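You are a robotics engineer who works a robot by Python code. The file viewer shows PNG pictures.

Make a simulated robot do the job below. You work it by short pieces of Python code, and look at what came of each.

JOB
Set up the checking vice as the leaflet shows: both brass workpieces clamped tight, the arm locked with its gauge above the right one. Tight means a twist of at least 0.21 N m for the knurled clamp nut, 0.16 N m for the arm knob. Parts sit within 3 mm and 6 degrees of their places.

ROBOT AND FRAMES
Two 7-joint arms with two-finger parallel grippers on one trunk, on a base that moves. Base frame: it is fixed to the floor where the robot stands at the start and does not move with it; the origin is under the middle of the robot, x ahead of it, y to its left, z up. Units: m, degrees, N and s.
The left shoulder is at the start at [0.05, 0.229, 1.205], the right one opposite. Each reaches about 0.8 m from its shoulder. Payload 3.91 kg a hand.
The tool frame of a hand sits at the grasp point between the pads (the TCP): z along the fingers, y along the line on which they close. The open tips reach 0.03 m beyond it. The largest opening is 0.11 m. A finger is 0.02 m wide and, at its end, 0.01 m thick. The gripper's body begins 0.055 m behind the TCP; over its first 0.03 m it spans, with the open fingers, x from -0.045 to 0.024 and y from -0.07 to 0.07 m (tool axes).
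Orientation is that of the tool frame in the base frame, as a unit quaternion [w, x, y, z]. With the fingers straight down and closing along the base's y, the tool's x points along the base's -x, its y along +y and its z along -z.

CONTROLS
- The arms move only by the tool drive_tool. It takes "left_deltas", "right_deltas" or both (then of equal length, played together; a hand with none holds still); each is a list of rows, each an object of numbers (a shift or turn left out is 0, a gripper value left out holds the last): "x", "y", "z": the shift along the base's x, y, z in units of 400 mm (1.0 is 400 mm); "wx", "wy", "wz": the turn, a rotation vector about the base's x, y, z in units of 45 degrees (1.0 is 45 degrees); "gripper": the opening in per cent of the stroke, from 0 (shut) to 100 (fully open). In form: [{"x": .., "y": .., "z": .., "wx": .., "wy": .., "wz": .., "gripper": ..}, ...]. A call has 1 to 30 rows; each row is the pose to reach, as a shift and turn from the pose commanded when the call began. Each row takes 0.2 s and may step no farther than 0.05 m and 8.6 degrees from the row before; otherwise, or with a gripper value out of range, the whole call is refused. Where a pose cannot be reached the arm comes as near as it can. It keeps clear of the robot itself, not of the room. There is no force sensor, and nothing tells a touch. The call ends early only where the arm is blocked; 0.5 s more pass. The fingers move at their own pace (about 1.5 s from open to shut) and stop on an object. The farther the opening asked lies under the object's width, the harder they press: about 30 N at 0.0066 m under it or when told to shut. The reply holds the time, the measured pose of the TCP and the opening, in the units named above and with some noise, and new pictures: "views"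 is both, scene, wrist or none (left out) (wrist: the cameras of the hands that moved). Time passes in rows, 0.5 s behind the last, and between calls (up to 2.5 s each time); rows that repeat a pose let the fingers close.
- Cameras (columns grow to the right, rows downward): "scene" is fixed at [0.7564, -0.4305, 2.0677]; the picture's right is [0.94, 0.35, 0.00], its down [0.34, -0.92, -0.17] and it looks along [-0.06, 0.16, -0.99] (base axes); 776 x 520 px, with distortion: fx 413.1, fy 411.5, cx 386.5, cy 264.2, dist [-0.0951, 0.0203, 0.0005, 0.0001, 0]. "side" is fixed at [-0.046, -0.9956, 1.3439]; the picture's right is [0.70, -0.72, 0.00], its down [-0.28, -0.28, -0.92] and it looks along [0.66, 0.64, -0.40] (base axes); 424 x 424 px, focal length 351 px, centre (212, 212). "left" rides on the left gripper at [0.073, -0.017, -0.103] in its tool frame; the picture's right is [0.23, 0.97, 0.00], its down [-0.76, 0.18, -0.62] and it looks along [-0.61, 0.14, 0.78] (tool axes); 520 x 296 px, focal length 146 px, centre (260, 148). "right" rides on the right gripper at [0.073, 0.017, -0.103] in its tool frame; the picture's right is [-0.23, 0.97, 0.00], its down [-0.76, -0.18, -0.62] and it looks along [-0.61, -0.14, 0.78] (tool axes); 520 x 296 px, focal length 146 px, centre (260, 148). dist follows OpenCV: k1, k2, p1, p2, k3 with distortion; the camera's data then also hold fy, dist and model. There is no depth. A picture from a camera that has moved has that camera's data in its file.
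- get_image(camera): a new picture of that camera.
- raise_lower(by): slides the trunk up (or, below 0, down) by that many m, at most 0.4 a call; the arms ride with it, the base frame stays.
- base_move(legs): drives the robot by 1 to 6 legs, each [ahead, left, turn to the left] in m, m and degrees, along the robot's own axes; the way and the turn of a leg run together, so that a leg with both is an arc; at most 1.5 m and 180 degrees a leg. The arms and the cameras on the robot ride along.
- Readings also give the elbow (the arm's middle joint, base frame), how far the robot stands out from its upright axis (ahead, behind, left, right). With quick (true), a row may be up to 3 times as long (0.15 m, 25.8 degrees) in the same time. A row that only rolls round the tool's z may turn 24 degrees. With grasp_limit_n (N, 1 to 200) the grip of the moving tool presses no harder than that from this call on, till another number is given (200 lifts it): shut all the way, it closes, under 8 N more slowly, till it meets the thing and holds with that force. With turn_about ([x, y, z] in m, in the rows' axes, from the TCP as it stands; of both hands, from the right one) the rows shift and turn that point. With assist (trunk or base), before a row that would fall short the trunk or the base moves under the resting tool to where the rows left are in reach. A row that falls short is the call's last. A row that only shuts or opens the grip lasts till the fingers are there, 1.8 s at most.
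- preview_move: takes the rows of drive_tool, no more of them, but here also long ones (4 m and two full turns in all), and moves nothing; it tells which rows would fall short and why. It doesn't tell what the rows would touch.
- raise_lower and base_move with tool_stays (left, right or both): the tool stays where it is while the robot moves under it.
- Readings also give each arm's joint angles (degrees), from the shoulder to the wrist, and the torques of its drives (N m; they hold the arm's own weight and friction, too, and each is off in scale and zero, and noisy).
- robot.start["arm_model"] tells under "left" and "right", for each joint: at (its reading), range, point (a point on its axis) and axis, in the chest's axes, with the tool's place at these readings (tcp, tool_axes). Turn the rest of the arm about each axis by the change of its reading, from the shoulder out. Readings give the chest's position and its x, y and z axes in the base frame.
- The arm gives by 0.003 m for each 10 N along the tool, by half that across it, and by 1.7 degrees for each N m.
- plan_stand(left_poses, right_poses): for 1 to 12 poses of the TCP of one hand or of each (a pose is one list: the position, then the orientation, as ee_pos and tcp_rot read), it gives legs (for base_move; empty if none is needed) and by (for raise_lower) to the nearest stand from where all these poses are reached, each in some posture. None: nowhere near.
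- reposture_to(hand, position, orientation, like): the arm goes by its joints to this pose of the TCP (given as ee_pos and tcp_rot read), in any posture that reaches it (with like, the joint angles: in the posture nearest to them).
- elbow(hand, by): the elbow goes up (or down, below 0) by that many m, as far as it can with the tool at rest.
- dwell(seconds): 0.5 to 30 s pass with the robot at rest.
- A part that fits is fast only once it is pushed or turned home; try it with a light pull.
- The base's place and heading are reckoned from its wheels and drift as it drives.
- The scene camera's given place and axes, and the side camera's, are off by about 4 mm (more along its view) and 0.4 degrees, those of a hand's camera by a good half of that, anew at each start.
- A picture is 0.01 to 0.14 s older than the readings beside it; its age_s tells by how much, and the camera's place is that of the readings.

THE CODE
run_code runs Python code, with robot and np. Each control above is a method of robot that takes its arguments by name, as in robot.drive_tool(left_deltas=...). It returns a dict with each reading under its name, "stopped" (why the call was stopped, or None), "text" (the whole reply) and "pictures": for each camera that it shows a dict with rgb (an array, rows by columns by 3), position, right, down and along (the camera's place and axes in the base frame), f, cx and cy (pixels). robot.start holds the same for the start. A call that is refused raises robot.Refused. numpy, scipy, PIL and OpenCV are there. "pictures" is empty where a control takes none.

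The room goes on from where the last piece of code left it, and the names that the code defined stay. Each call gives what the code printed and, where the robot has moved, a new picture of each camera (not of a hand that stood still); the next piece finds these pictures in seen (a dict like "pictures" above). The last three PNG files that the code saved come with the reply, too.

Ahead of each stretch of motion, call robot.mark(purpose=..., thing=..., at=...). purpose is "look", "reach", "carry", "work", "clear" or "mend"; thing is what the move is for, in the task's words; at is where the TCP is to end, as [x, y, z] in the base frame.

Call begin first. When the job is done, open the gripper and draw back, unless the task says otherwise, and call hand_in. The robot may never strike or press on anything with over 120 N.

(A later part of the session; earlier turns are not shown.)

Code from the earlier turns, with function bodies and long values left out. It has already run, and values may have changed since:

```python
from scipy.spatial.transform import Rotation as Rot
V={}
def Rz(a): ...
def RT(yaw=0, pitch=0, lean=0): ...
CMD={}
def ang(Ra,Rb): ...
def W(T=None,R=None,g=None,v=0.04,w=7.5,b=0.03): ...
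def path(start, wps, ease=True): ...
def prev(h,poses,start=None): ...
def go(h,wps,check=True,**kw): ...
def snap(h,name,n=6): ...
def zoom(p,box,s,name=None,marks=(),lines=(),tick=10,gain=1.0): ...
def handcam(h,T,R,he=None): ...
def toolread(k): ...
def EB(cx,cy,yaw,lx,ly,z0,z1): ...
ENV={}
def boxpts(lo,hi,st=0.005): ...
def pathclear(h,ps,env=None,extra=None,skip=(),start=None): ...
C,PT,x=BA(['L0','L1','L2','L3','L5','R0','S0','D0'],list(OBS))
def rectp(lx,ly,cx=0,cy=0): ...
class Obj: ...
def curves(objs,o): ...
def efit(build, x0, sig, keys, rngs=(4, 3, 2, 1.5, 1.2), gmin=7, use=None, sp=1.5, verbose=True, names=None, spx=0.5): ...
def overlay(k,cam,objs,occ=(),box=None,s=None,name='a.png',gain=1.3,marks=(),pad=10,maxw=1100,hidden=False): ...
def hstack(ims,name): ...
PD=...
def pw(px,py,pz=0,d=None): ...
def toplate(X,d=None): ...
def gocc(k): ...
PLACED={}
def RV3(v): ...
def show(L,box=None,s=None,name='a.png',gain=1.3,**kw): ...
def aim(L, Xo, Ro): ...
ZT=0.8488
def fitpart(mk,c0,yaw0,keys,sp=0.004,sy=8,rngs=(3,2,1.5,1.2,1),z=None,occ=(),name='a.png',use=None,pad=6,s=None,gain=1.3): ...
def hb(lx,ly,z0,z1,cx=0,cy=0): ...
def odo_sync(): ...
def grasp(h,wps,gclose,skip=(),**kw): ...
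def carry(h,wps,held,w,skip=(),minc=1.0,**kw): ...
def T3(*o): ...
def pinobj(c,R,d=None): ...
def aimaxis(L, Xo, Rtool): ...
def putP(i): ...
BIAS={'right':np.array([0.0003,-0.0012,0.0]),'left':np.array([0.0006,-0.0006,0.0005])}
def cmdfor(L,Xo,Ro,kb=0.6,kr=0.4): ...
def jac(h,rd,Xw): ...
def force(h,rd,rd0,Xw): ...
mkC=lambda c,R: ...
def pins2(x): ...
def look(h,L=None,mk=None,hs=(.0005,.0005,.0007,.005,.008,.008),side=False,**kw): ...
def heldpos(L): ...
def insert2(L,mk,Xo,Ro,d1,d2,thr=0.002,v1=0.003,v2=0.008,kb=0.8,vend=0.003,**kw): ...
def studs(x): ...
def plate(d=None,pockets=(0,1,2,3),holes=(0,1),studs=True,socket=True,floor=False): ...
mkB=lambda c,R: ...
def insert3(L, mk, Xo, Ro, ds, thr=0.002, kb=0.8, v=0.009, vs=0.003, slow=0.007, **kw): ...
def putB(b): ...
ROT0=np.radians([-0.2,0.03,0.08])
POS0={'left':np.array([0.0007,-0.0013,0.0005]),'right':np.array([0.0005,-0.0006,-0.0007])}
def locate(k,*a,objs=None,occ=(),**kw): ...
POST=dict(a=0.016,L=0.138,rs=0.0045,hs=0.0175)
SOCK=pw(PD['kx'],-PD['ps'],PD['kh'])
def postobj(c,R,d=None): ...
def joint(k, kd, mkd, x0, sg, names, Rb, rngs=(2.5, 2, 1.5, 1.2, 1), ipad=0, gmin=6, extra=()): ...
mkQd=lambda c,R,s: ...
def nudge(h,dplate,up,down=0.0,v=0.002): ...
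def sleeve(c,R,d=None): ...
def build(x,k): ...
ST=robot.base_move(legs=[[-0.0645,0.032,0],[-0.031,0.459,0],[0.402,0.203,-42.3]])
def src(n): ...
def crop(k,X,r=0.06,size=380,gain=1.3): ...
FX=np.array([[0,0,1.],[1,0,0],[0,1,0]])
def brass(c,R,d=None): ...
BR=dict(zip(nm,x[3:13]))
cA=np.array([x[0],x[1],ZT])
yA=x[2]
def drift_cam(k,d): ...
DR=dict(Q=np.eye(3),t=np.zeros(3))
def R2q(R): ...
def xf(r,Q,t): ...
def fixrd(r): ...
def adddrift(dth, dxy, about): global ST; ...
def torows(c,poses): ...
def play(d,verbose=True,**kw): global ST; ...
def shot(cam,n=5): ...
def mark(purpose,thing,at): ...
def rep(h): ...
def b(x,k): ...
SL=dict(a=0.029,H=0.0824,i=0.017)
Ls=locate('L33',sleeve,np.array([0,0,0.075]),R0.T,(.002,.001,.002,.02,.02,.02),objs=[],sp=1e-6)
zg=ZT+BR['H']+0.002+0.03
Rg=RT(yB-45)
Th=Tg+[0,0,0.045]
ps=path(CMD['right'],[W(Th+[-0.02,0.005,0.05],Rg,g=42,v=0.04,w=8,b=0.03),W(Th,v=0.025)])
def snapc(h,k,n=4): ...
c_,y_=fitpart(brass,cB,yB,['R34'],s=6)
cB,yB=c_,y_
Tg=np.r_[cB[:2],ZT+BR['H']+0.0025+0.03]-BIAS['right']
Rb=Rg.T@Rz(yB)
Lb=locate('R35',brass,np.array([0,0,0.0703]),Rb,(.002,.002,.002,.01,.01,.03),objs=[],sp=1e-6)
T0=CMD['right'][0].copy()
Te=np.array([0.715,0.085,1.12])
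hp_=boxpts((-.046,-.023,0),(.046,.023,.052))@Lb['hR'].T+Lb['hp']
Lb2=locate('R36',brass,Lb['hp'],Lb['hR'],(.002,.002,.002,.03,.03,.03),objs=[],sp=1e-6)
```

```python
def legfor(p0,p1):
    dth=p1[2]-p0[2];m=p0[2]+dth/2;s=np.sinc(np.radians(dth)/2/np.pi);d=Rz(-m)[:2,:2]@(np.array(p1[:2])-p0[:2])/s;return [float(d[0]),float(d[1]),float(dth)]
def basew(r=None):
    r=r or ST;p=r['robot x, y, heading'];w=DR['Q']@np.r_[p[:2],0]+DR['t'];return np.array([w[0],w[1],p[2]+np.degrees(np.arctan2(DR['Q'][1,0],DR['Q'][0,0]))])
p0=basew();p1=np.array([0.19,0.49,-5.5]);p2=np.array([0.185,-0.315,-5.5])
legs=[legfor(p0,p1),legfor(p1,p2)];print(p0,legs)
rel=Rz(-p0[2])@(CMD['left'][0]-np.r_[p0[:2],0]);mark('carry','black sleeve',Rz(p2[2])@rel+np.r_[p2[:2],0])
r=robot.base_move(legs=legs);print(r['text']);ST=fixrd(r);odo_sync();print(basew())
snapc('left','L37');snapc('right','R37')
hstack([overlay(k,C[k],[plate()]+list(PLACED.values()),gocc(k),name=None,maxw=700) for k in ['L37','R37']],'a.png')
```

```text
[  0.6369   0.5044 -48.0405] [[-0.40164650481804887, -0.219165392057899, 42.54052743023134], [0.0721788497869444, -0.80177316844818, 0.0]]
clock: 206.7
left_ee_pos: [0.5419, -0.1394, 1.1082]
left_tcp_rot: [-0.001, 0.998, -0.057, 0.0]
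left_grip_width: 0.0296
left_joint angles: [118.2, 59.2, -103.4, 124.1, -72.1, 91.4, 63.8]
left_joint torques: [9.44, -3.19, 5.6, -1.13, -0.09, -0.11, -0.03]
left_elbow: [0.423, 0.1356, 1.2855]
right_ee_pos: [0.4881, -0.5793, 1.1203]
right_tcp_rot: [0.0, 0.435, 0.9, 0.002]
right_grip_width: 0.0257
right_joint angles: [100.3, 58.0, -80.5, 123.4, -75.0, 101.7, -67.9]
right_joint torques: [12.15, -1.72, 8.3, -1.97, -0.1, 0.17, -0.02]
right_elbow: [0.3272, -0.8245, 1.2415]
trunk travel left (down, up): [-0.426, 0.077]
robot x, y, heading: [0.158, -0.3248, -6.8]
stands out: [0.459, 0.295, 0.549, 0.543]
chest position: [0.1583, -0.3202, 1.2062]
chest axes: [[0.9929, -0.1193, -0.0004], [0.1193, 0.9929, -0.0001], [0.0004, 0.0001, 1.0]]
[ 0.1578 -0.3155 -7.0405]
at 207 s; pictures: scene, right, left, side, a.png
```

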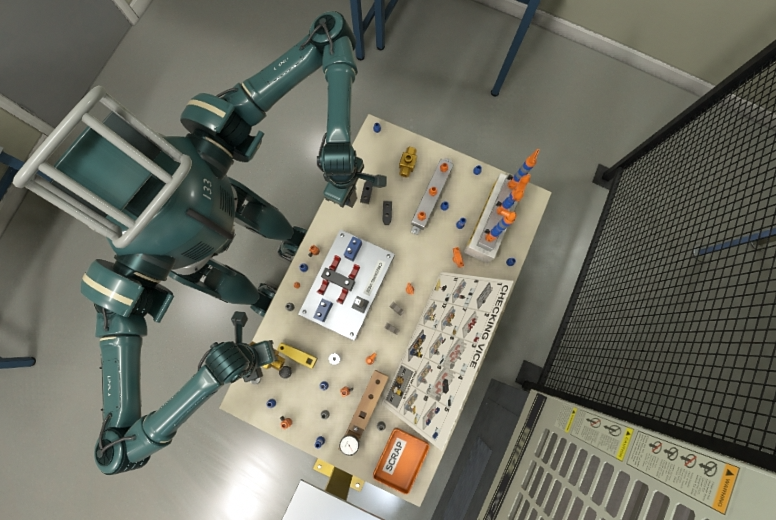

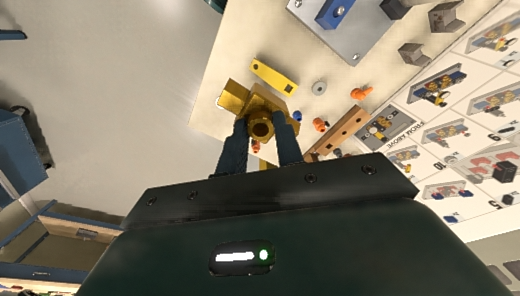

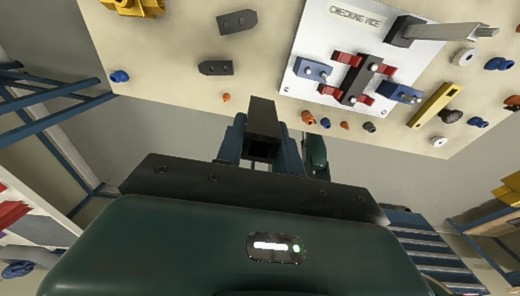

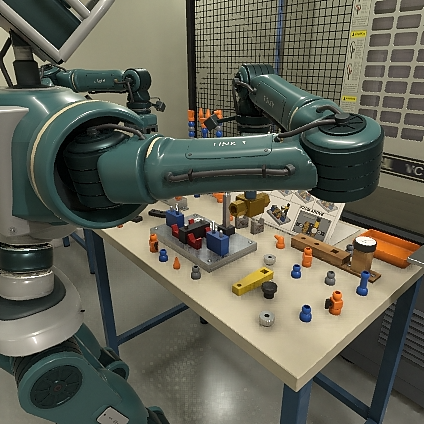

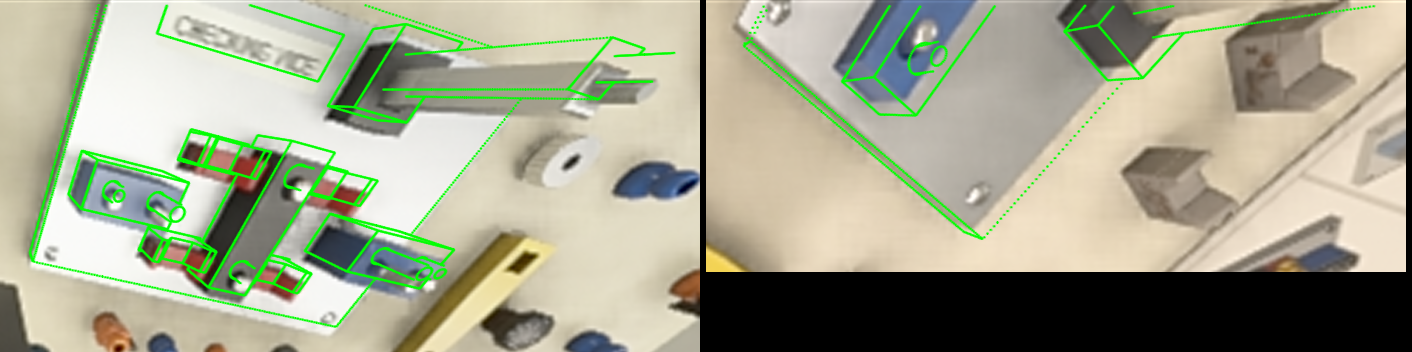

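```python
def fitdrift(keys,x0=(0,0,0),sg=(.015,.015,1.0),rngs=(7,6,5,4,3,2,1.5,1.2,1),objs=None):
    c=np.r_[basew()[:2],0];objs=objs or [plate(pockets=[],holes=[])]
    def b(x,k):
        h=V[k]['cam'];T,R=toolread(k);Q=Rz(x[2]);return handcam(h,c+Q@(T+POS0[h]-c)+[x[0],x[1],0],Q@RV3(ROT0)@R),objs,gocc(k)+list(PLACED.values())
    x=efit(b,x0,sg,keys,rngs=rngs,names=['dx','dy','dth'],sp=1)
    hstack([overlay(k,b(x,k)[0],objs+list(PLACED.values()),gocc(k),name=None,maxw=700) for k in keys],'a.png');return x
xd=fitdrift(['L37','R37'],x0=(0.008,-0.004,0))
```

```text
fit {'L37': (787, 0.22), 'R37': (296, 0.32)}
  dx 0.0061597±4.9e-05, dy -0.0085597±0.00026, dth 1.0127±0.034
at 207 s; pictures: a.png
```

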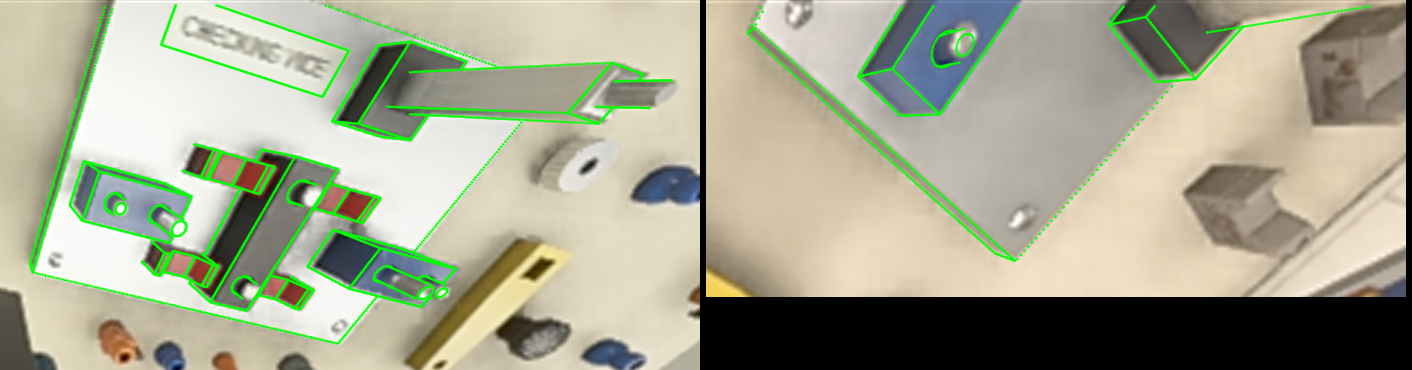

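```python
Q,t=adddrift(xd[2],xd[:2],basew());print(basew())
for k in('L37','R37'):
    V[k]['rd']=xf(V[k]['rd'],Q,t);V[k]['position']=Q@V[k]['position']+t
    for a in('right','down','along'): V[k][a]=Q@V[k][a]
    V[k]['Tc']=Q@V[k]['Tc']+t;V[k]['Rc']=Q@V[k]['Rc'];T,R=toolread(k);C[k]=handcam(V[k]['cam'],T+POS0[V[k]['cam']],RV3(ROT0)@R)
def reach(h,T,yaw):
    T=np.array(T,float);t=prev(h,path(CMD[h],[W(T+[0,0,0.08],RT(yaw)),W(T)]));return t[:260]
print('post L',reach('left',SOCK+[0,0,0.073],175))
print('brassA',reach('left',np.r_[cA[:2],0.92],135))
print('gauge',reach('right',[0.7595,-0.7343,0.945],-50))
print('nut1',reach('right',[0.441,-0.675,0.885],-95))
print('post R',reach('right',SOCK+[0,0,0.13],-95))
print('studL R',reach('right',pw(PD['wl'],0.083,0.09),-95))
print('studR L',reach('left',pw(PD['wl'],-0.083,0.09),175))
```

```text
[ 0.164  -0.324  -6.0278]
post L every row is in reach
brassA every row is in reach
gauge every row is in reach
nut1 every row is in reach
post R every row is in reach
studL R every row is in reach
studR L every row is in reach
at 207 s; pictures: scene, side
```

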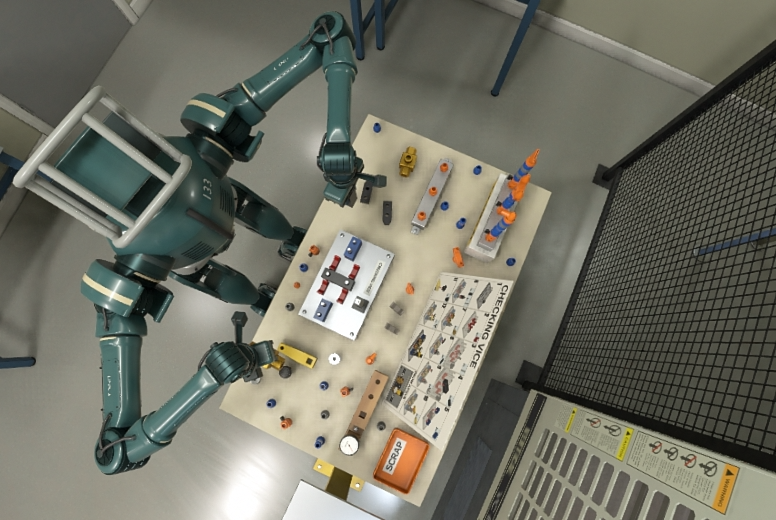

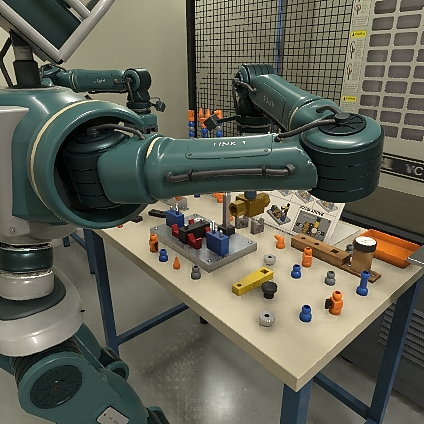

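```python
po=PLACED['post'];print(toplate(po.c),np.degrees(Rot.from_matrix(Rz(PD['yaw']).T@po.R).as_rotvec()),POST)
print(toplate(po.w([0,0,POST['L']])))
L37=locate('L37');L=L37
Rs=Rz(PD['yaw']+180);Xtop=po.w([0,0,POST['L']+POST['hs']]);print(Xtop)
Ls=locate('L37',sleeve,Ls['hp'],Ls['hR'],(.001,.001,.001,.01,.01,.01))
Tc,Rc=cmdfor(Ls,Xtop+[0,0,0.007],Rs,kb=0.3);print(Tc,ang(Rc,RT(175)))
mark('carry','black sleeve',Tc-[0,0,0.124])
r=carry('left',[W(Tc+[-0.006,0.016,0.012],Rc,v=0.04,b=0.02),W(Tc,v=0.008)],hb(0.03,0.03,-0.01,0.073),0.0297,skip=())
Ls=look('left',Ls,sleeve);snap('side','D38',4);snap('scene','S38',4);C['D38']=C['D0'];C['S38']=C['S0']
overlay(Ls['k'],C[Ls['k']],[sleeve(heldpos(Ls),Ls['R']@Ls['hR']),po,plate(pockets=[],holes=[])],gocc(Ls['k']),box=(200,40,330,170),name='a.png',gain=1.5);
```

```text
[ 0.0635 -0.039  -0.0172] [0. 0. 0.] {'a': 0.016, 'L': 0.1415, 'rs': 0.004, 'hs': 0.016}
[ 0.0635 -0.039   0.1243]
L37 n 530 vis-read [ 1.09 -1.35 -0.78] [-0.17  0.02 -0.02] | vis-cmd [ 1.09 -1.35 -0.78] [-0.17 -0.03 -0.06]
[ 0.6543 -0.3726  1.013 ]
L37 n 750 vis-read [ 1.09 -1.35 -0.78] [-0.17  0.02 -0.02] | vis-cmd [ 1.09 -1.35 -0.78] [-0.17 -0.03 -0.06]
   held [-0.82 -0.41 72.7 ] ± [0.2 0.1 0.3] deg [ 0.01 -0.13 -0.18] | plate mm [-65.54 188.75 162.07] yaw 179.93 tilt [ 0.3  -0.03]
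[ 0.6539 -0.3717  1.0923] 0.7983161808564634
10 [('pstub', 5.3, 9), ('ppost', 22.3, 9), ('studL0', 76.5, 3), ('studL1', 94.7, 3), ('studR0', 97.1, 9)] every row is in reach
left t 209.6 pos [ 0.6527 -0.3719  1.0914] err [-1.3 -0.2 -0.9] grip 0.0296 q [107.3, 10.2, -101.0, 77.5, -71.9, 86.3, 65.4] tau [15.35, 0.2, 5.91, -1.17, -0.1, -0.08, -0.01]
L118 n 636 vis-read [ 2.14 -1.32  1.04] [-0.21  0.04 -0.16] | vis-cmd [ 0.88 -1.57  0.11] [ 0.    0.1  -0.17]
   held [-0.84 -0.31 72.81] ± [0.2 0.1 0.3] deg [-0.09  0.05 -0.03] | plate mm [ 63.52 -39.33 146.97] yaw 179.88 tilt [0.07 0.03]
at 210 s; pictures: scene, left, side, a.png
```

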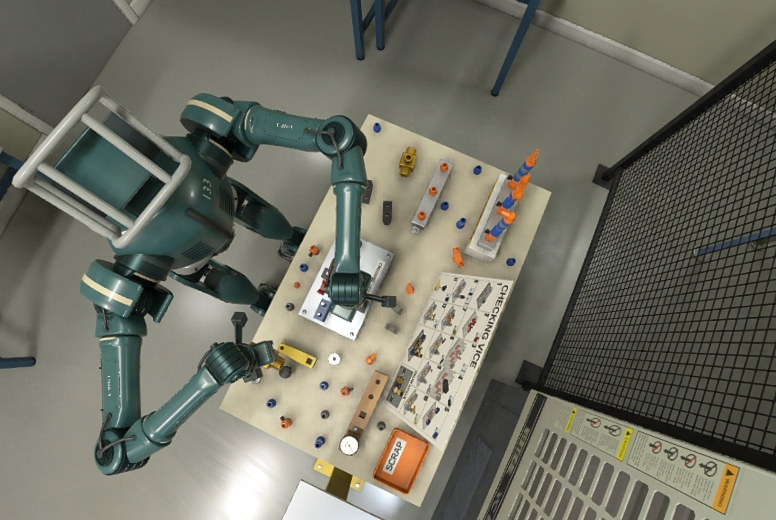

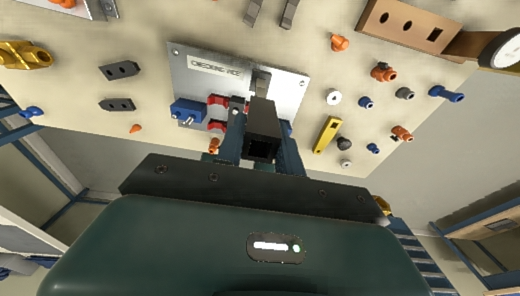

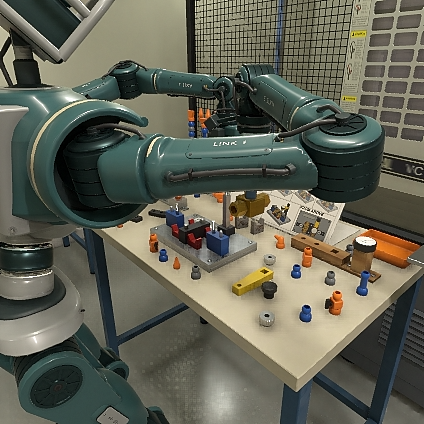

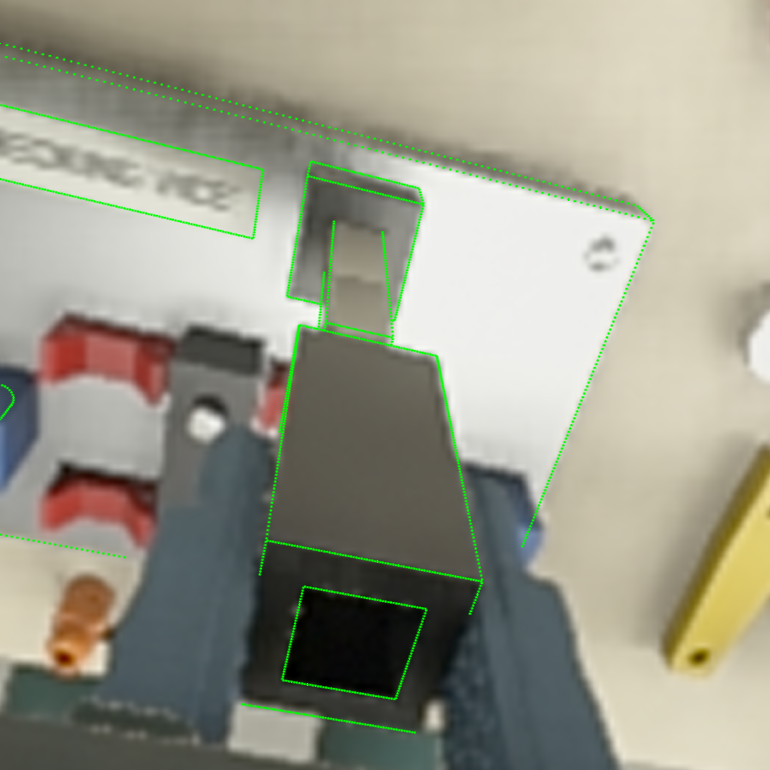

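```python
def postpose(x):
    R=Rz(PD['yaw'])@RV3([x[2],x[3],x[4]]);c=pw(0.0635+x[0],-0.039+x[1],0.01);return c-R@[0,0,0.0272+x[5]],R
def b(x,k):
    occ=gocc(k)+[plate(pockets=[],holes=[])]+([sleeve(heldpos(Ls),Ls['R']@Ls['hR'])] if k==Ls['k'] else [])
    return C[k],[postobj(*postpose(x))],occ
x=efit(b,np.zeros(6),[.0003,.0003,.01,.01,.02,.001],['L37',Ls['k']],rngs=(1.5,1.2,1,1),names=['dx','dy','rx','ry','rz','dz'],sp=0.7)
o=postobj(*postpose(x));print('top',toplate(o.w([0,0,POST['L']]))*1e3,'stub',toplate(o.w([0,0,POST['L']+POST['hs']]))*1e3)
hstack([overlay(k,*b(x,k),name=None,maxw=900,gain=1.1,s=9) for k in ['L37',Ls['k']]],'a.png')
```

```text
fit {'L37': (370, 0.17), 'L118': (68, 0.36)}
  dx 0.00033557±0.0001, dy -4.5272e-05±0.00021, rx -0.0023405±0.0031, ry -0.0023276±0.0012, rz 0.022644±0.0055, dz -0.00031636±0.00024
top [ 63.5658 -38.7801 124.6157] stub [ 63.5281 -38.743  140.6157]
at 210 s; pictures: a.png
```

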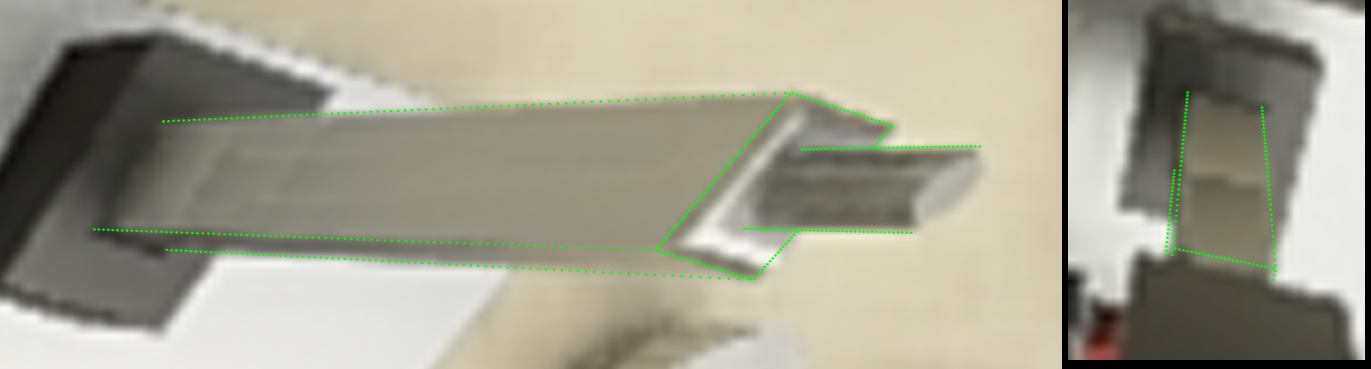

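```python
Xo=pw(0.0635,-0.0389,0.1243);Ro=Rz(PD['yaw']+180+0.4);rd0=ST
Tc,Rc=cmdfor(Ls,Xo,Ro,kb=0.8)
go('left',[W(Tc+[0,0,0.003],Rc,v=0.008,b=0.001),W(Tc-[0,0,0.006],v=0.003)],check=False)
Ls=look('left',Ls,sleeve);print('short',(heldpos(Ls)[2]-(Xo[2]-0.006))*1e3,force('left',ST,rd0,Xo)[0].round(1))
```

```text
left t 211.3 pos [ 0.6539 -0.3715  1.0641] err [-0.1 -0.2  0.6] grip 0.0296 q [104.9, 10.3, -102.6, 78.6, -73.9, 83.7, 66.6] tau [14.91, 0.2, 6.07, -0.88, -0.05, -0.09, -0.03]
L119 n 674 vis-read [ 0.79 -1.06  0.9 ] [-0.21  0.05 -0.15] | vis-cmd [ 0.73 -1.21  1.47] [ 0.02  0.08 -0.04]
   held [-0.84 -0.27 72.96] ± [0.2 0.1 0.3] deg [-0.01  0.07 -0.01] | plate mm [ 63.34 -38.65 119.38] yaw -179.57 tilt [-0.04 -0.01]
short 1.0753862865006125 [0.2 0.1 0.4]
at 211 s; pictures: scene, left, side
```

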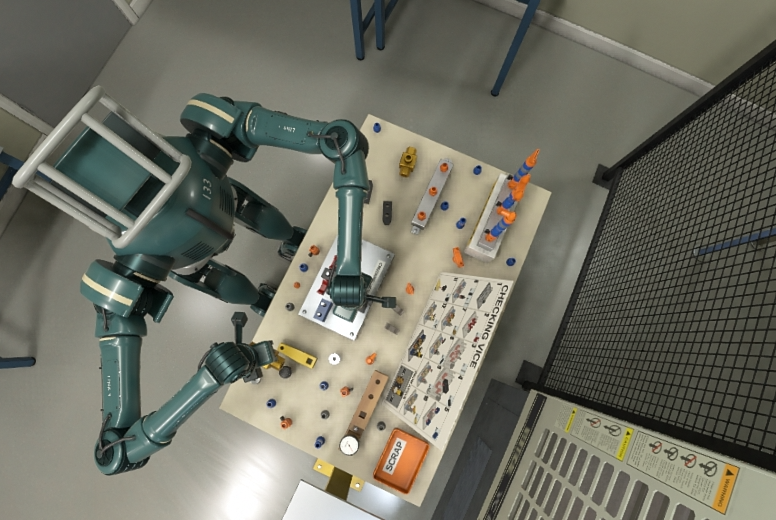

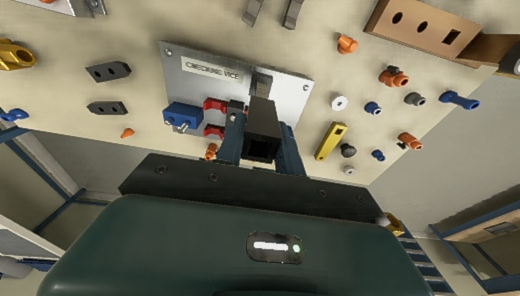

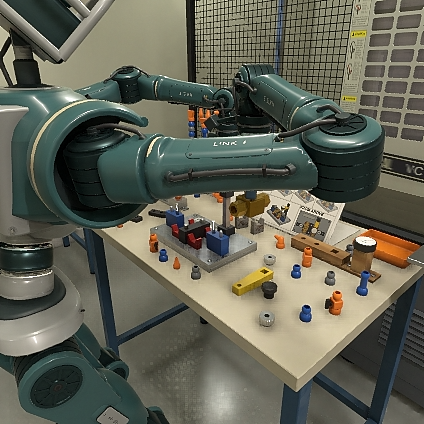

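```python
go('left',[W(Tc-[0,0,0.094],v=0.008,b=0.001),W(Tc-[0,0,0.1025],v=0.003)],check=False)
Ls=look('left',Ls,sleeve);print('above socket',(heldpos(Ls)[2]-SOCK[2])*1e3,force('left',ST,rd0,SOCK)[0].round(1))
overlay(Ls['k'],C[Ls['k']],[sleeve(heldpos(Ls),Ls['R']@Ls['hR']),plate(pockets=[],holes=[])],gocc(Ls['k']),box=(200,60,330,180),name='a.png',gain=1.5);
```

```text
left t 214.7 pos [ 0.6528 -0.3713  0.9696] err [-1.2  0.   2.6] grip 0.0296 q [96.1, 9.5, -107.7, 78.8, -80.9, 74.9, 68.1] tau [13.78, -0.64, 4.84, 0.39, 0.15, 0.01, -0.03]
L120 n 668 vis-read [ 1.98 -1.37  0.64] [-0.22  0.03 -0.1 ] | vis-cmd [ 0.83 -1.33  3.22] [-0.13  0.05 -0.02]
   held [-0.5  -0.81 72.69] ± [0.2 0.2 0.4] deg [0.31 0.   0.13] | plate mm [ 63.83 -38.41  24.89] yaw -179.68 tilt [-0.08 -0.17]
above socket 0.7268723508928598 [1.2 0.1 3.5]
at 215 s; pictures: scene, left, side, a.png
```

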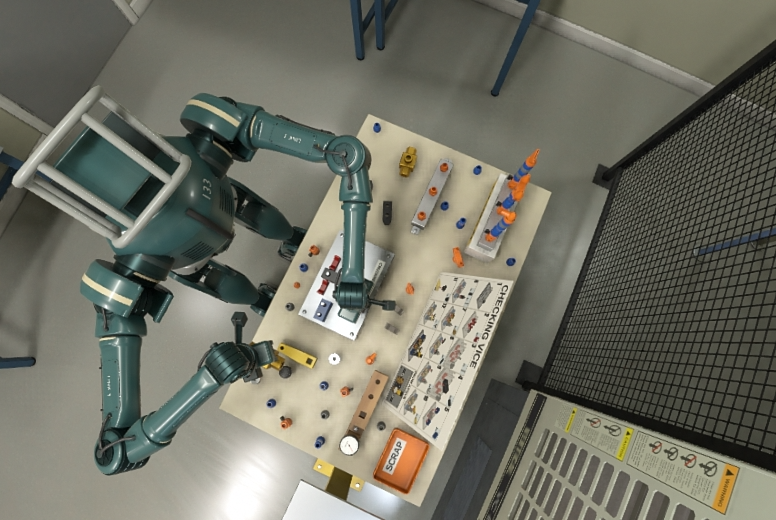

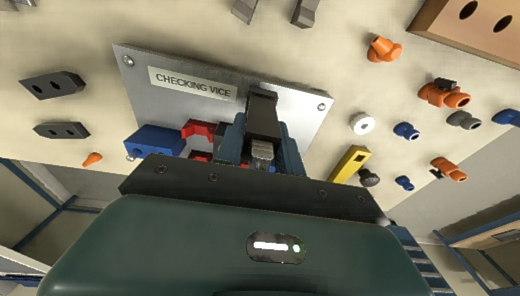

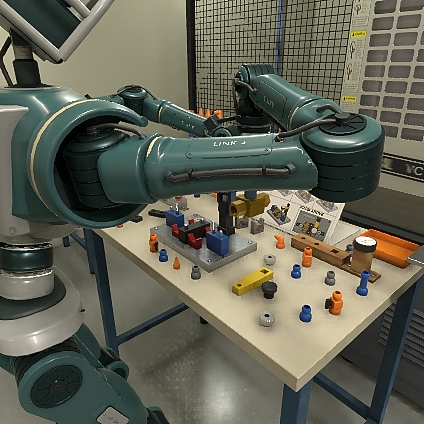

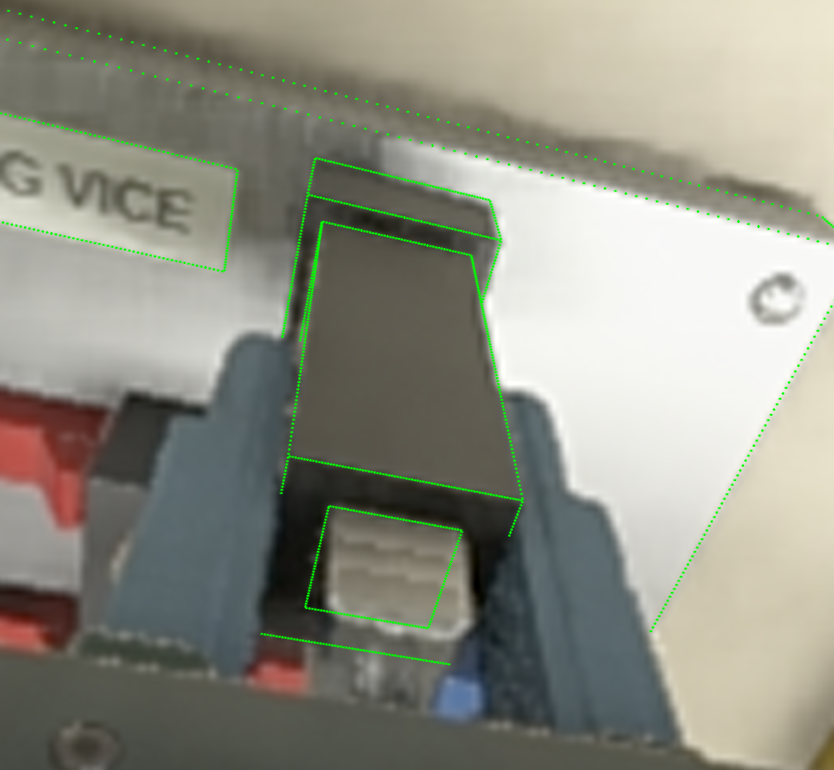

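```python
def regrasp(h,gopen,up,wps,gclose,skip,clearname,reachname,vup=0.03,**kw):
    T0=CMD[h][0].copy();st=[T0,CMD[h][1],gopen]
    full=[W(T0+[0,0,min(0.03,up*0.5)],v=0.018),W(T0+[0,0,up],v=vup,b=0.025)]+wps
    ps=path(st,full);pc=pathclear(h,ps,skip=('table',)+tuple(skip),start=st);t=prev(h,ps);print(len(ps),pc,t)
    if 'every row' not in t or pc[0][1]<1.0: print('NOT MOVED');return None
    n=next(i for i,p in enumerate(ps) if p[0][2]>T0[2]+up*0.75)+1
    if gclose is not None: ps+=[(ps[-1][0],ps[-1][1],gclose)]
    mark("clear",clearname,ps[n-1][0])
    play({h:[tuple(st)]+ps[:n]},verbose=False)
    if ST['stopped']: return None
    mark("reach",reachname,ps[-1][0])
    return play({h:path(CMD[h],[W(T0+[0,0,up],v=vup,b=0.025)]+wps)+([ps[-1]] if gclose is not None else [])},**kw)
PLACED['sleeve']=sleeve(SOCK,PD['yaw']);ENV['psleeve']=EB(SOCK[0],SOCK[1],PD['yaw'],0.0295,0.0295,SOCK[2],SOCK[2]+SL['H'])
RgA=RT(yA+270);TgA=np.r_[cA[:2],ZT+BR['H']+0.0025+0.03]-BIAS['left'];Th=TgA+[0,0,0.045]
r=regrasp('left',42,0.10,[W(Th+[0,-0.04,0.035],RgA,v=0.046,b=0.04),W(Th,v=0.022)],None,(),'black sleeve','brass workpiece')
snapc('left','L39')
c_,y_=fitpart(brass,cA,yA,['L39'],s=6)
```

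```text
17 [('psleeve', 7.0, 0), ('pstub', 12.5, 0), ('ppost', 13.8, 0), ('brassA', 32.5, 16), ('pcentre', 43.6, 0)] every row is in reach
left t 220.5 pos [0.6338 0.0986 0.9626] err [-2.   0.7 -0.7] grip 0.0466 q [103.7, 77.6, -115.5, 94.4, -87.9, 77.8, 25.7] tau [9.21, -3.62, 6.28, 0.07, -0.02, -0.02, -0.07]
fit {'L39': (610, 0.29)}
  x 0.63625±5e-05, y 0.094685±6e-05, yaw -86.339±0.12
at 221 s; pictures: scene, left, side, a.png
```

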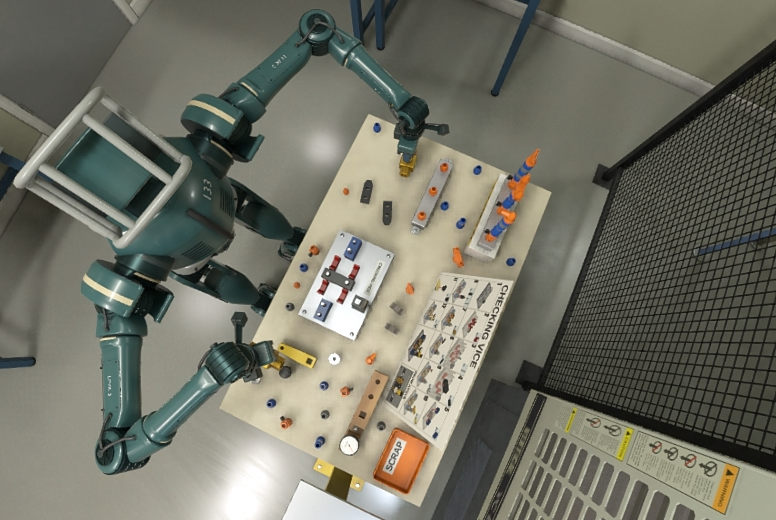

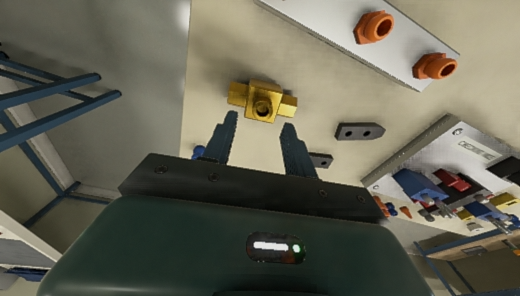

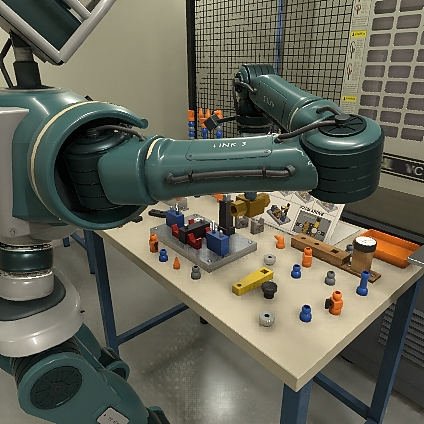

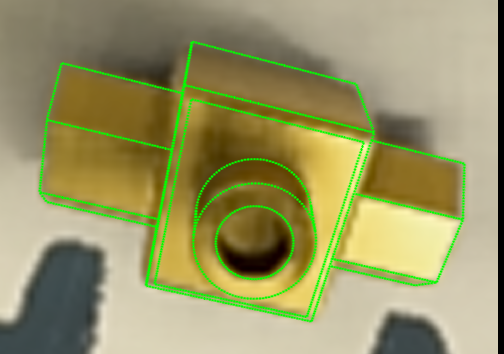

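```python
cA,yA=c_,y_
Tg=np.r_[cA[:2],ZT+BR['H']+0.003+0.03]-BIAS['left']
r=grasp('left',[W(Tg+[0,0,0.015],RgA,v=0.013,b=0.003),W(Tg,v=0.006)],12,skip=('brassA',))
snapc('left','L40')
La=locate('L40',brass,np.array([0,0,0.0703]),RgA.T@Rz(yA),(.002,.002,.002,.01,.01,.03),objs=[],sp=1e-6)
show(La,gain=1.1);
zoom(V['L39'],(220,72,305,130),12,'b.png',gain=1.1);
```

```text
6 [('manif', 76.3, 5), ('mn1', 86.3, 5), ('mn2', 91.2, 3), ('strapA', 98.0, 5), ('strapB', 106.8, 5)] every row is in reach
left t 222.7 pos [0.6351 0.0958 0.9181] err [-0.6 -0.1 -0.7] grip 0.026 q [98.3, 74.8, -118.3, 92.0, -88.4, 69.8, 26.1] tau [9.12, -2.53, 5.88, 0.64, 0.07, -0.15, -0.01]
L40 n 364 vis-read [ 0.7 -1.3  0.5] [-0.2   0.03  0.08] | vis-cmd [ 0.13 -1.42 -0.2 ] [-0.09  0.09  0.06]
   held [-0.88 -0.14 69.65] ± [0.2 0.2 0.3] deg [-0.37 -0.96 -0.18] | plate mm [  3.13 424.52 -23.71] yaw -81.07 tilt [0.98 0.61]
at 223 s; pictures: scene, left, side, a.png, b.png
```

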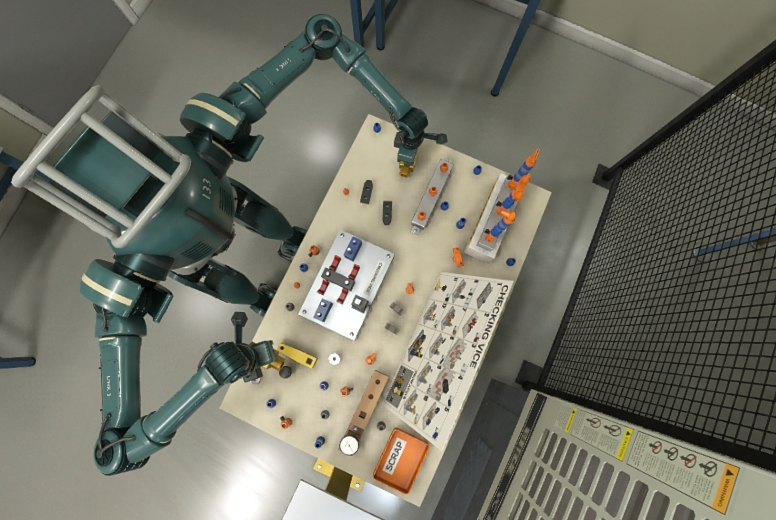

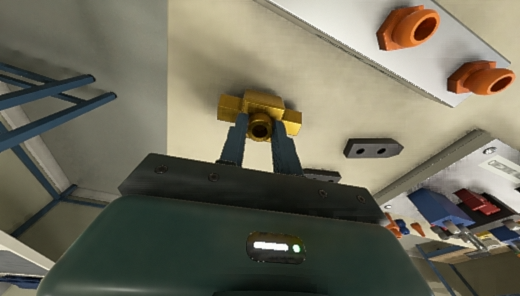

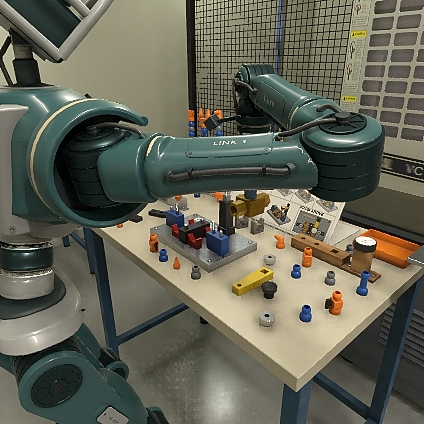

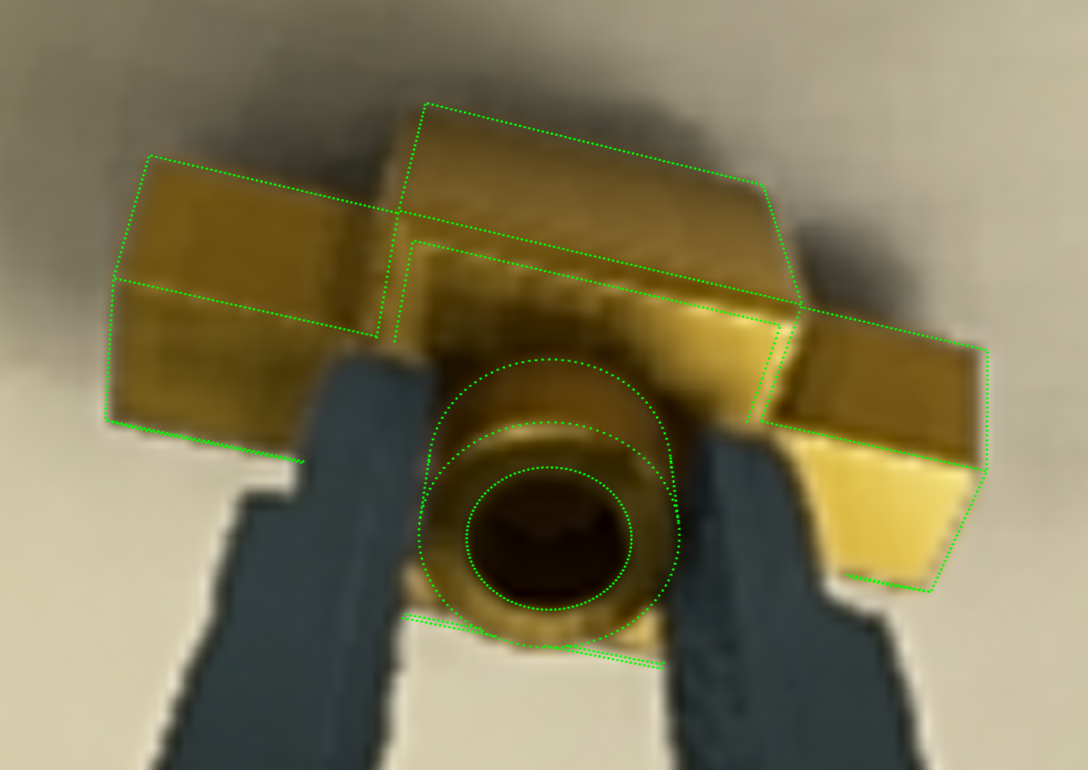

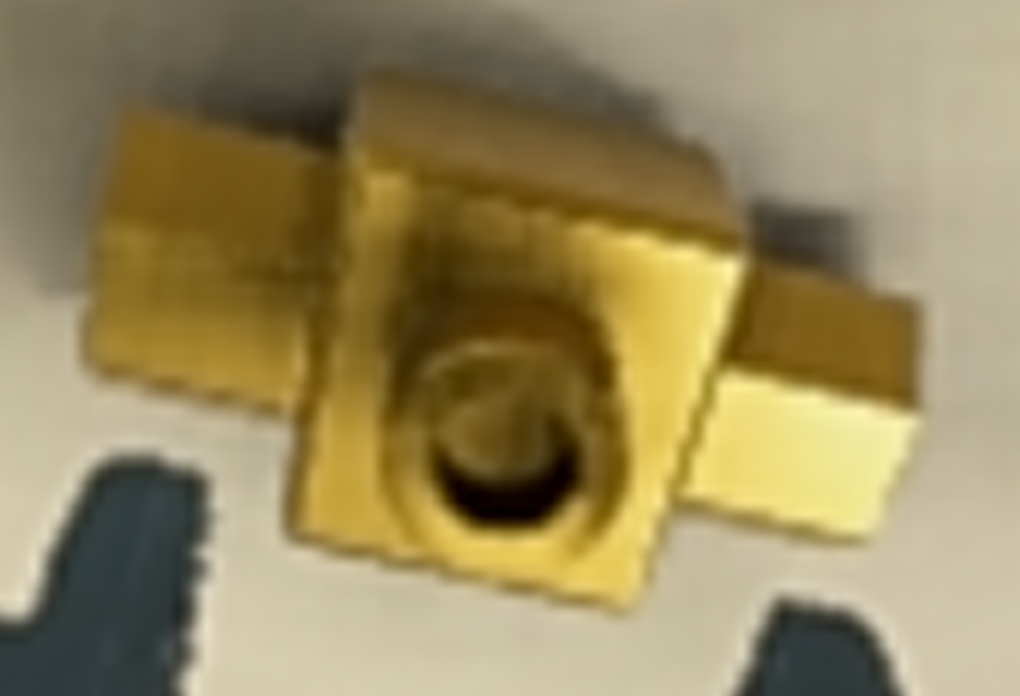

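```python
FY=np.array([[0,1.,0],[0,0,1],[1,0,0]])  # prism axis -> y ; poly coordinates (z,x)
def brass(c,R,d=None):
    d=d or BR;o=Obj(c,R);r=d['rr'];a,b_,H=d['a']/2,d['b']/2,d['H'];k=r*0.586
    o.prism(rectp(2*a,2*b_-2*k),k,H-k,e='');o.prism(rectp(2*a-2*k,2*b_),k,H-k,e='');o.prism(rectp(2*a-2*k,2*b_-2*k),0,H,e='')
    P=lambda i,j,l:o.w([i*(a-r),j*(b_-r),r if l<0 else H-r])
    for s in(-1,1):
        for t in(-1,1):
            o.sil+=[(P(-1,s,t),P(1,s,t),r,r,'B'),(P(s,-1,t),P(s,1,t),r,r,'B'),(P(s,t,-1),P(s,t,1),r,r,'B')]
    rh=d['af']/np.sqrt(3);hx=np.array([[rh*np.cos(t),d['zc']+rh*np.sin(t)] for t in np.radians(np.arange(0,360,60))])
    o.prism(hx,a+0.001,d['L']/2,F=FX,e='tv');o.prism(hx,-d['L']/2,-a-0.001,F=FX,e='bv');o.prism(hx,-a-.001,a+.001,F=FX,e='')
    o.cyl(0,0,d['rb'],H,H+d['hb'],e='tv');o.bore(0,0,d['ri'],H,H+d['hb']);return o
_curves0=curves
def curves(objs,o):
    out=[]
    for ob in objs:
        for c in _curves0([ob],o):
            if c[3]=='B':   # keep only true outlines of the rounded body
                m=(c[1]+c[2])/2;ax=(c[2]-c[1])/np.linalg.norm(c[2]-c[1]);v=m-o;n=np.cross(ax,v);n/=np.linalg.norm(n);cen=ob.w([0,0,BR['H']/2])
                cor=ob.w(np.array([[i*(BR['a']/2-0.004),j*(BR['b']/2-0.004),BR['H']/2+l*(BR['H']/2-0.004)] for i in(-1,1) for j in(-1,1) for l in(-1,1)]));s=(cor-m)@n
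                if not(s.min()>0.003 or s.max()<-0.003): continue
            out.append(c)
    return out
BR=dict(a=0.041,b=0.045,H=0.037,L=0.092,af=0.0275,zc=0.0185,rb=0.0125,hb=0.014,ri=0.008,rr=0.002);nm=list(BR)
kk=['L13','L27','L39','R34','L3'];P0={'L13':(0.6364,0.0967,-86.3),'L27':(0.6364,0.0967,-86.3),'L39':(cA[0],cA[1],yA),'R34':(cB[0],cB[1],yB),'L3':(0.844,0.0843,1.9)}
def b(x,k):
    i=kk.index(k);p=x[10+4*i:14+4*i];return C[k],[brass([p[0],p[1],ZT+p[3]],p[2],dict(zip(nm,x[:10])))],gocc(k)
x0=np.r_[list(BR.values()),np.concatenate([np.r_[P0[k],0] for k in kk])]
try:
    x=efit(b,x0,[.001]*9+[0]+[.002,.002,1,.0007]*5,kk,rngs=(2,1.5,1.2,1,1),verbose=False,sp=1);print(dict(zip(nm,x[:10].round(5))),efit.sd[:10].round(5));print(x[10:].reshape(-1,4))
    hstack([overlay(k,*b(x,k),name=None,maxw=500,gain=1.1) for k in kk[:3]],'a.png');hstack([overlay(k,*b(x,k),name=None,maxw=600,gain=1.1) for k in kk[3:]],'b.png')
except Exception as e:
    import traceback;traceback.print_exc()
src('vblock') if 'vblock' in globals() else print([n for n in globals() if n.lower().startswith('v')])
```

```text
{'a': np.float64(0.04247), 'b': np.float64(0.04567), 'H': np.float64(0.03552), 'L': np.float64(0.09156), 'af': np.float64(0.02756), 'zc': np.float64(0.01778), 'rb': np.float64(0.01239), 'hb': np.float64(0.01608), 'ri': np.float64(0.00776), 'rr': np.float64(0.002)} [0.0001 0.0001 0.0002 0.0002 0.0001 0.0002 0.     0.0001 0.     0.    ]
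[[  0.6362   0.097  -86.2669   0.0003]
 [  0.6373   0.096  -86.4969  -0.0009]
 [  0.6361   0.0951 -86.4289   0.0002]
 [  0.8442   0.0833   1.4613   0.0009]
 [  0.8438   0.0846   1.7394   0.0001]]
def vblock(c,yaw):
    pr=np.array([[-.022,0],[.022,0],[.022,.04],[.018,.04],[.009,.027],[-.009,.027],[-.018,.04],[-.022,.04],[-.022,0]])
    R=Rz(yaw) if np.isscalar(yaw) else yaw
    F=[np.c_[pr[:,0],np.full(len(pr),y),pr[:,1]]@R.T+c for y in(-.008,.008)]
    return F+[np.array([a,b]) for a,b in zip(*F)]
at 223 s; pictures: a.png, b.png
```

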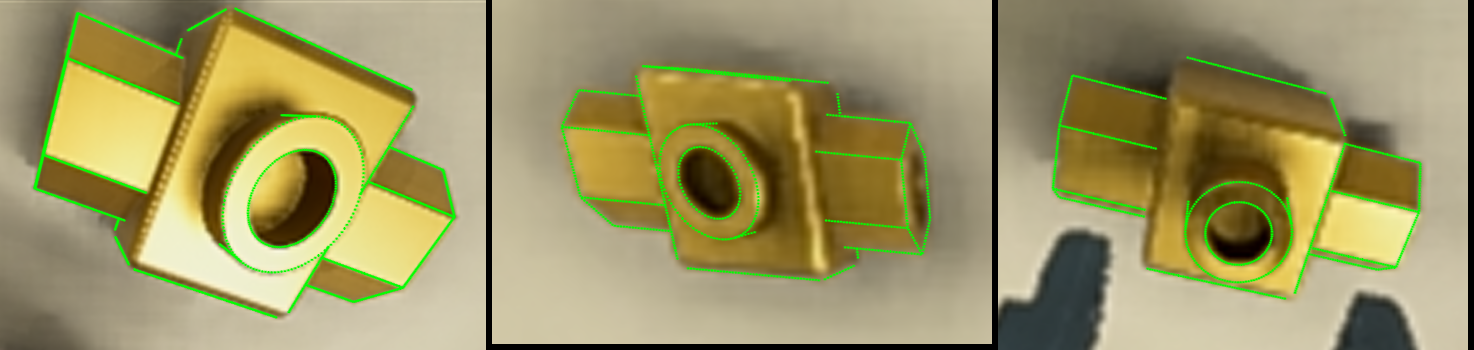

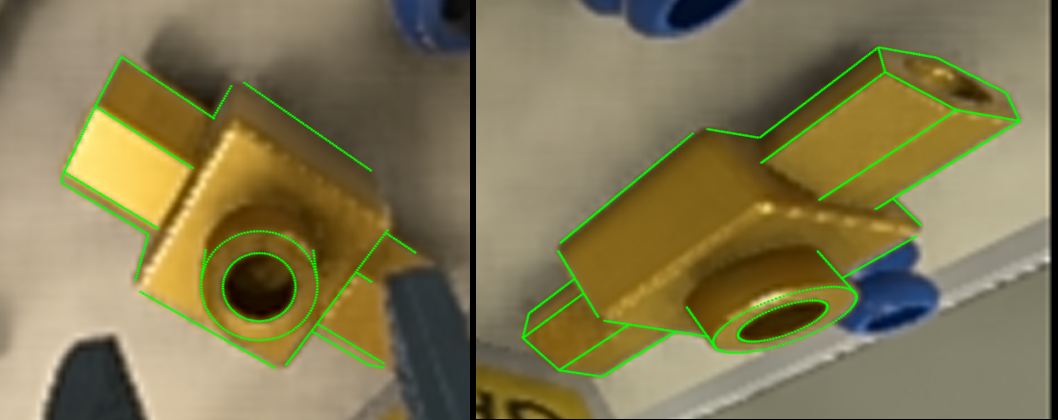

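```python
BR=dict(zip(nm,x[:10]));BR.update(a=0.0422,b=0.0455,H=0.0356,zc=0.0178)
Lb=locate('R37',brass,Lb2['hp'],Lb2['hR'],(.001,.001,.001,.01,.01,.02),objs=[],sp=1e-6)
XB={s:pw(PD['wl'],s*0.039,0.012) for s in(-1,1)}
Tc,Rc=aim(Lb,XB[-1]+[0,0,0.034],Rz(PD['yaw']));Tc=Tc-BIAS['right'];print(Tc,ang(Rc,RT(-50)))
hpts=lambda L:np.r_[boxpts((-.0212,-.023,0),(.0212,.023,.036)),boxpts((-.046,-.016,0.004),(.046,.016,.032))]@L['hR'].T+L['hp']
mark('carry','brass workpiece',Tc-[0,0,0.034])
r=carry('right',[W(Tc+[-0.004,-0.006,0.072],Rc,v=0.035,b=0.025),W(Tc+[0,0,0.015],v=0.018,b=0.003),W(Tc,v=0.007)],hpts(Lb),0.0257)
Lb=look('right',Lb,brass,hs=(.0007,.0007,.0007,.01,.01,.015))
overlay(Lb['k'],C[Lb['k']],[brass(heldpos(Lb),Lb['R']@Lb['hR']),plate(pockets=[],holes=[])]+list(PLACED.values()),gocc(Lb['k']),box=(160,30,360,170),name='a.png',gain=1.2);
```

```text
R37 n 255 vis-read [ 0.5 -0.6 -0.7] [-0.2   0.03  0.08] | vis-cmd [ 0.5 -0.6 -0.7] [-0.07  0.1   0.14]
   held [-0.17  0.11 67.58] ± [0.2 0.1 0.3] deg [ 0.1   0.01 -0.16] | plate mm [ -74.34 -253.88  179.36] yaw -1.63 tilt [-0.03  0.31]
[ 0.5661 -0.3641  0.9862] 1.054248713709973
13 [('pcentre', 7.0, 12), ('pblue-1', 7.3, 12), ('ppin0', 11.1, 11), ('ppin1', 11.5, 11), ('studR0', 15.2, 8)] every row is in reach
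right t 225.6 pos [ 0.5675 -0.3657  0.9858] err [ 1.4 -1.6 -0.4] grip 0.0257 q [88.2, 16.9, -93.8, 100.5, -92.3, 85.5, -53.4] tau [16.21, -0.05, 9.64, 0.67, -0.11, -0.01, -0.06]
R121 n 649 vis-read [ 0.1  -1.74 -2.27] [-0.17  0.02 -0.14] | vis-cmd [ 1.5  -3.3  -2.71] [0.08 0.09 0.09]
   held [ 0.01  0.38 67.4 ] ± [0.2 0.1 0.3] deg [-0.27  0.06 -0.26] | plate mm [-23.27 -40.58  43.47] yaw 0.34 tilt [-0.05 -0.31]
at 226 s; pictures: scene, right, side, a.png
```

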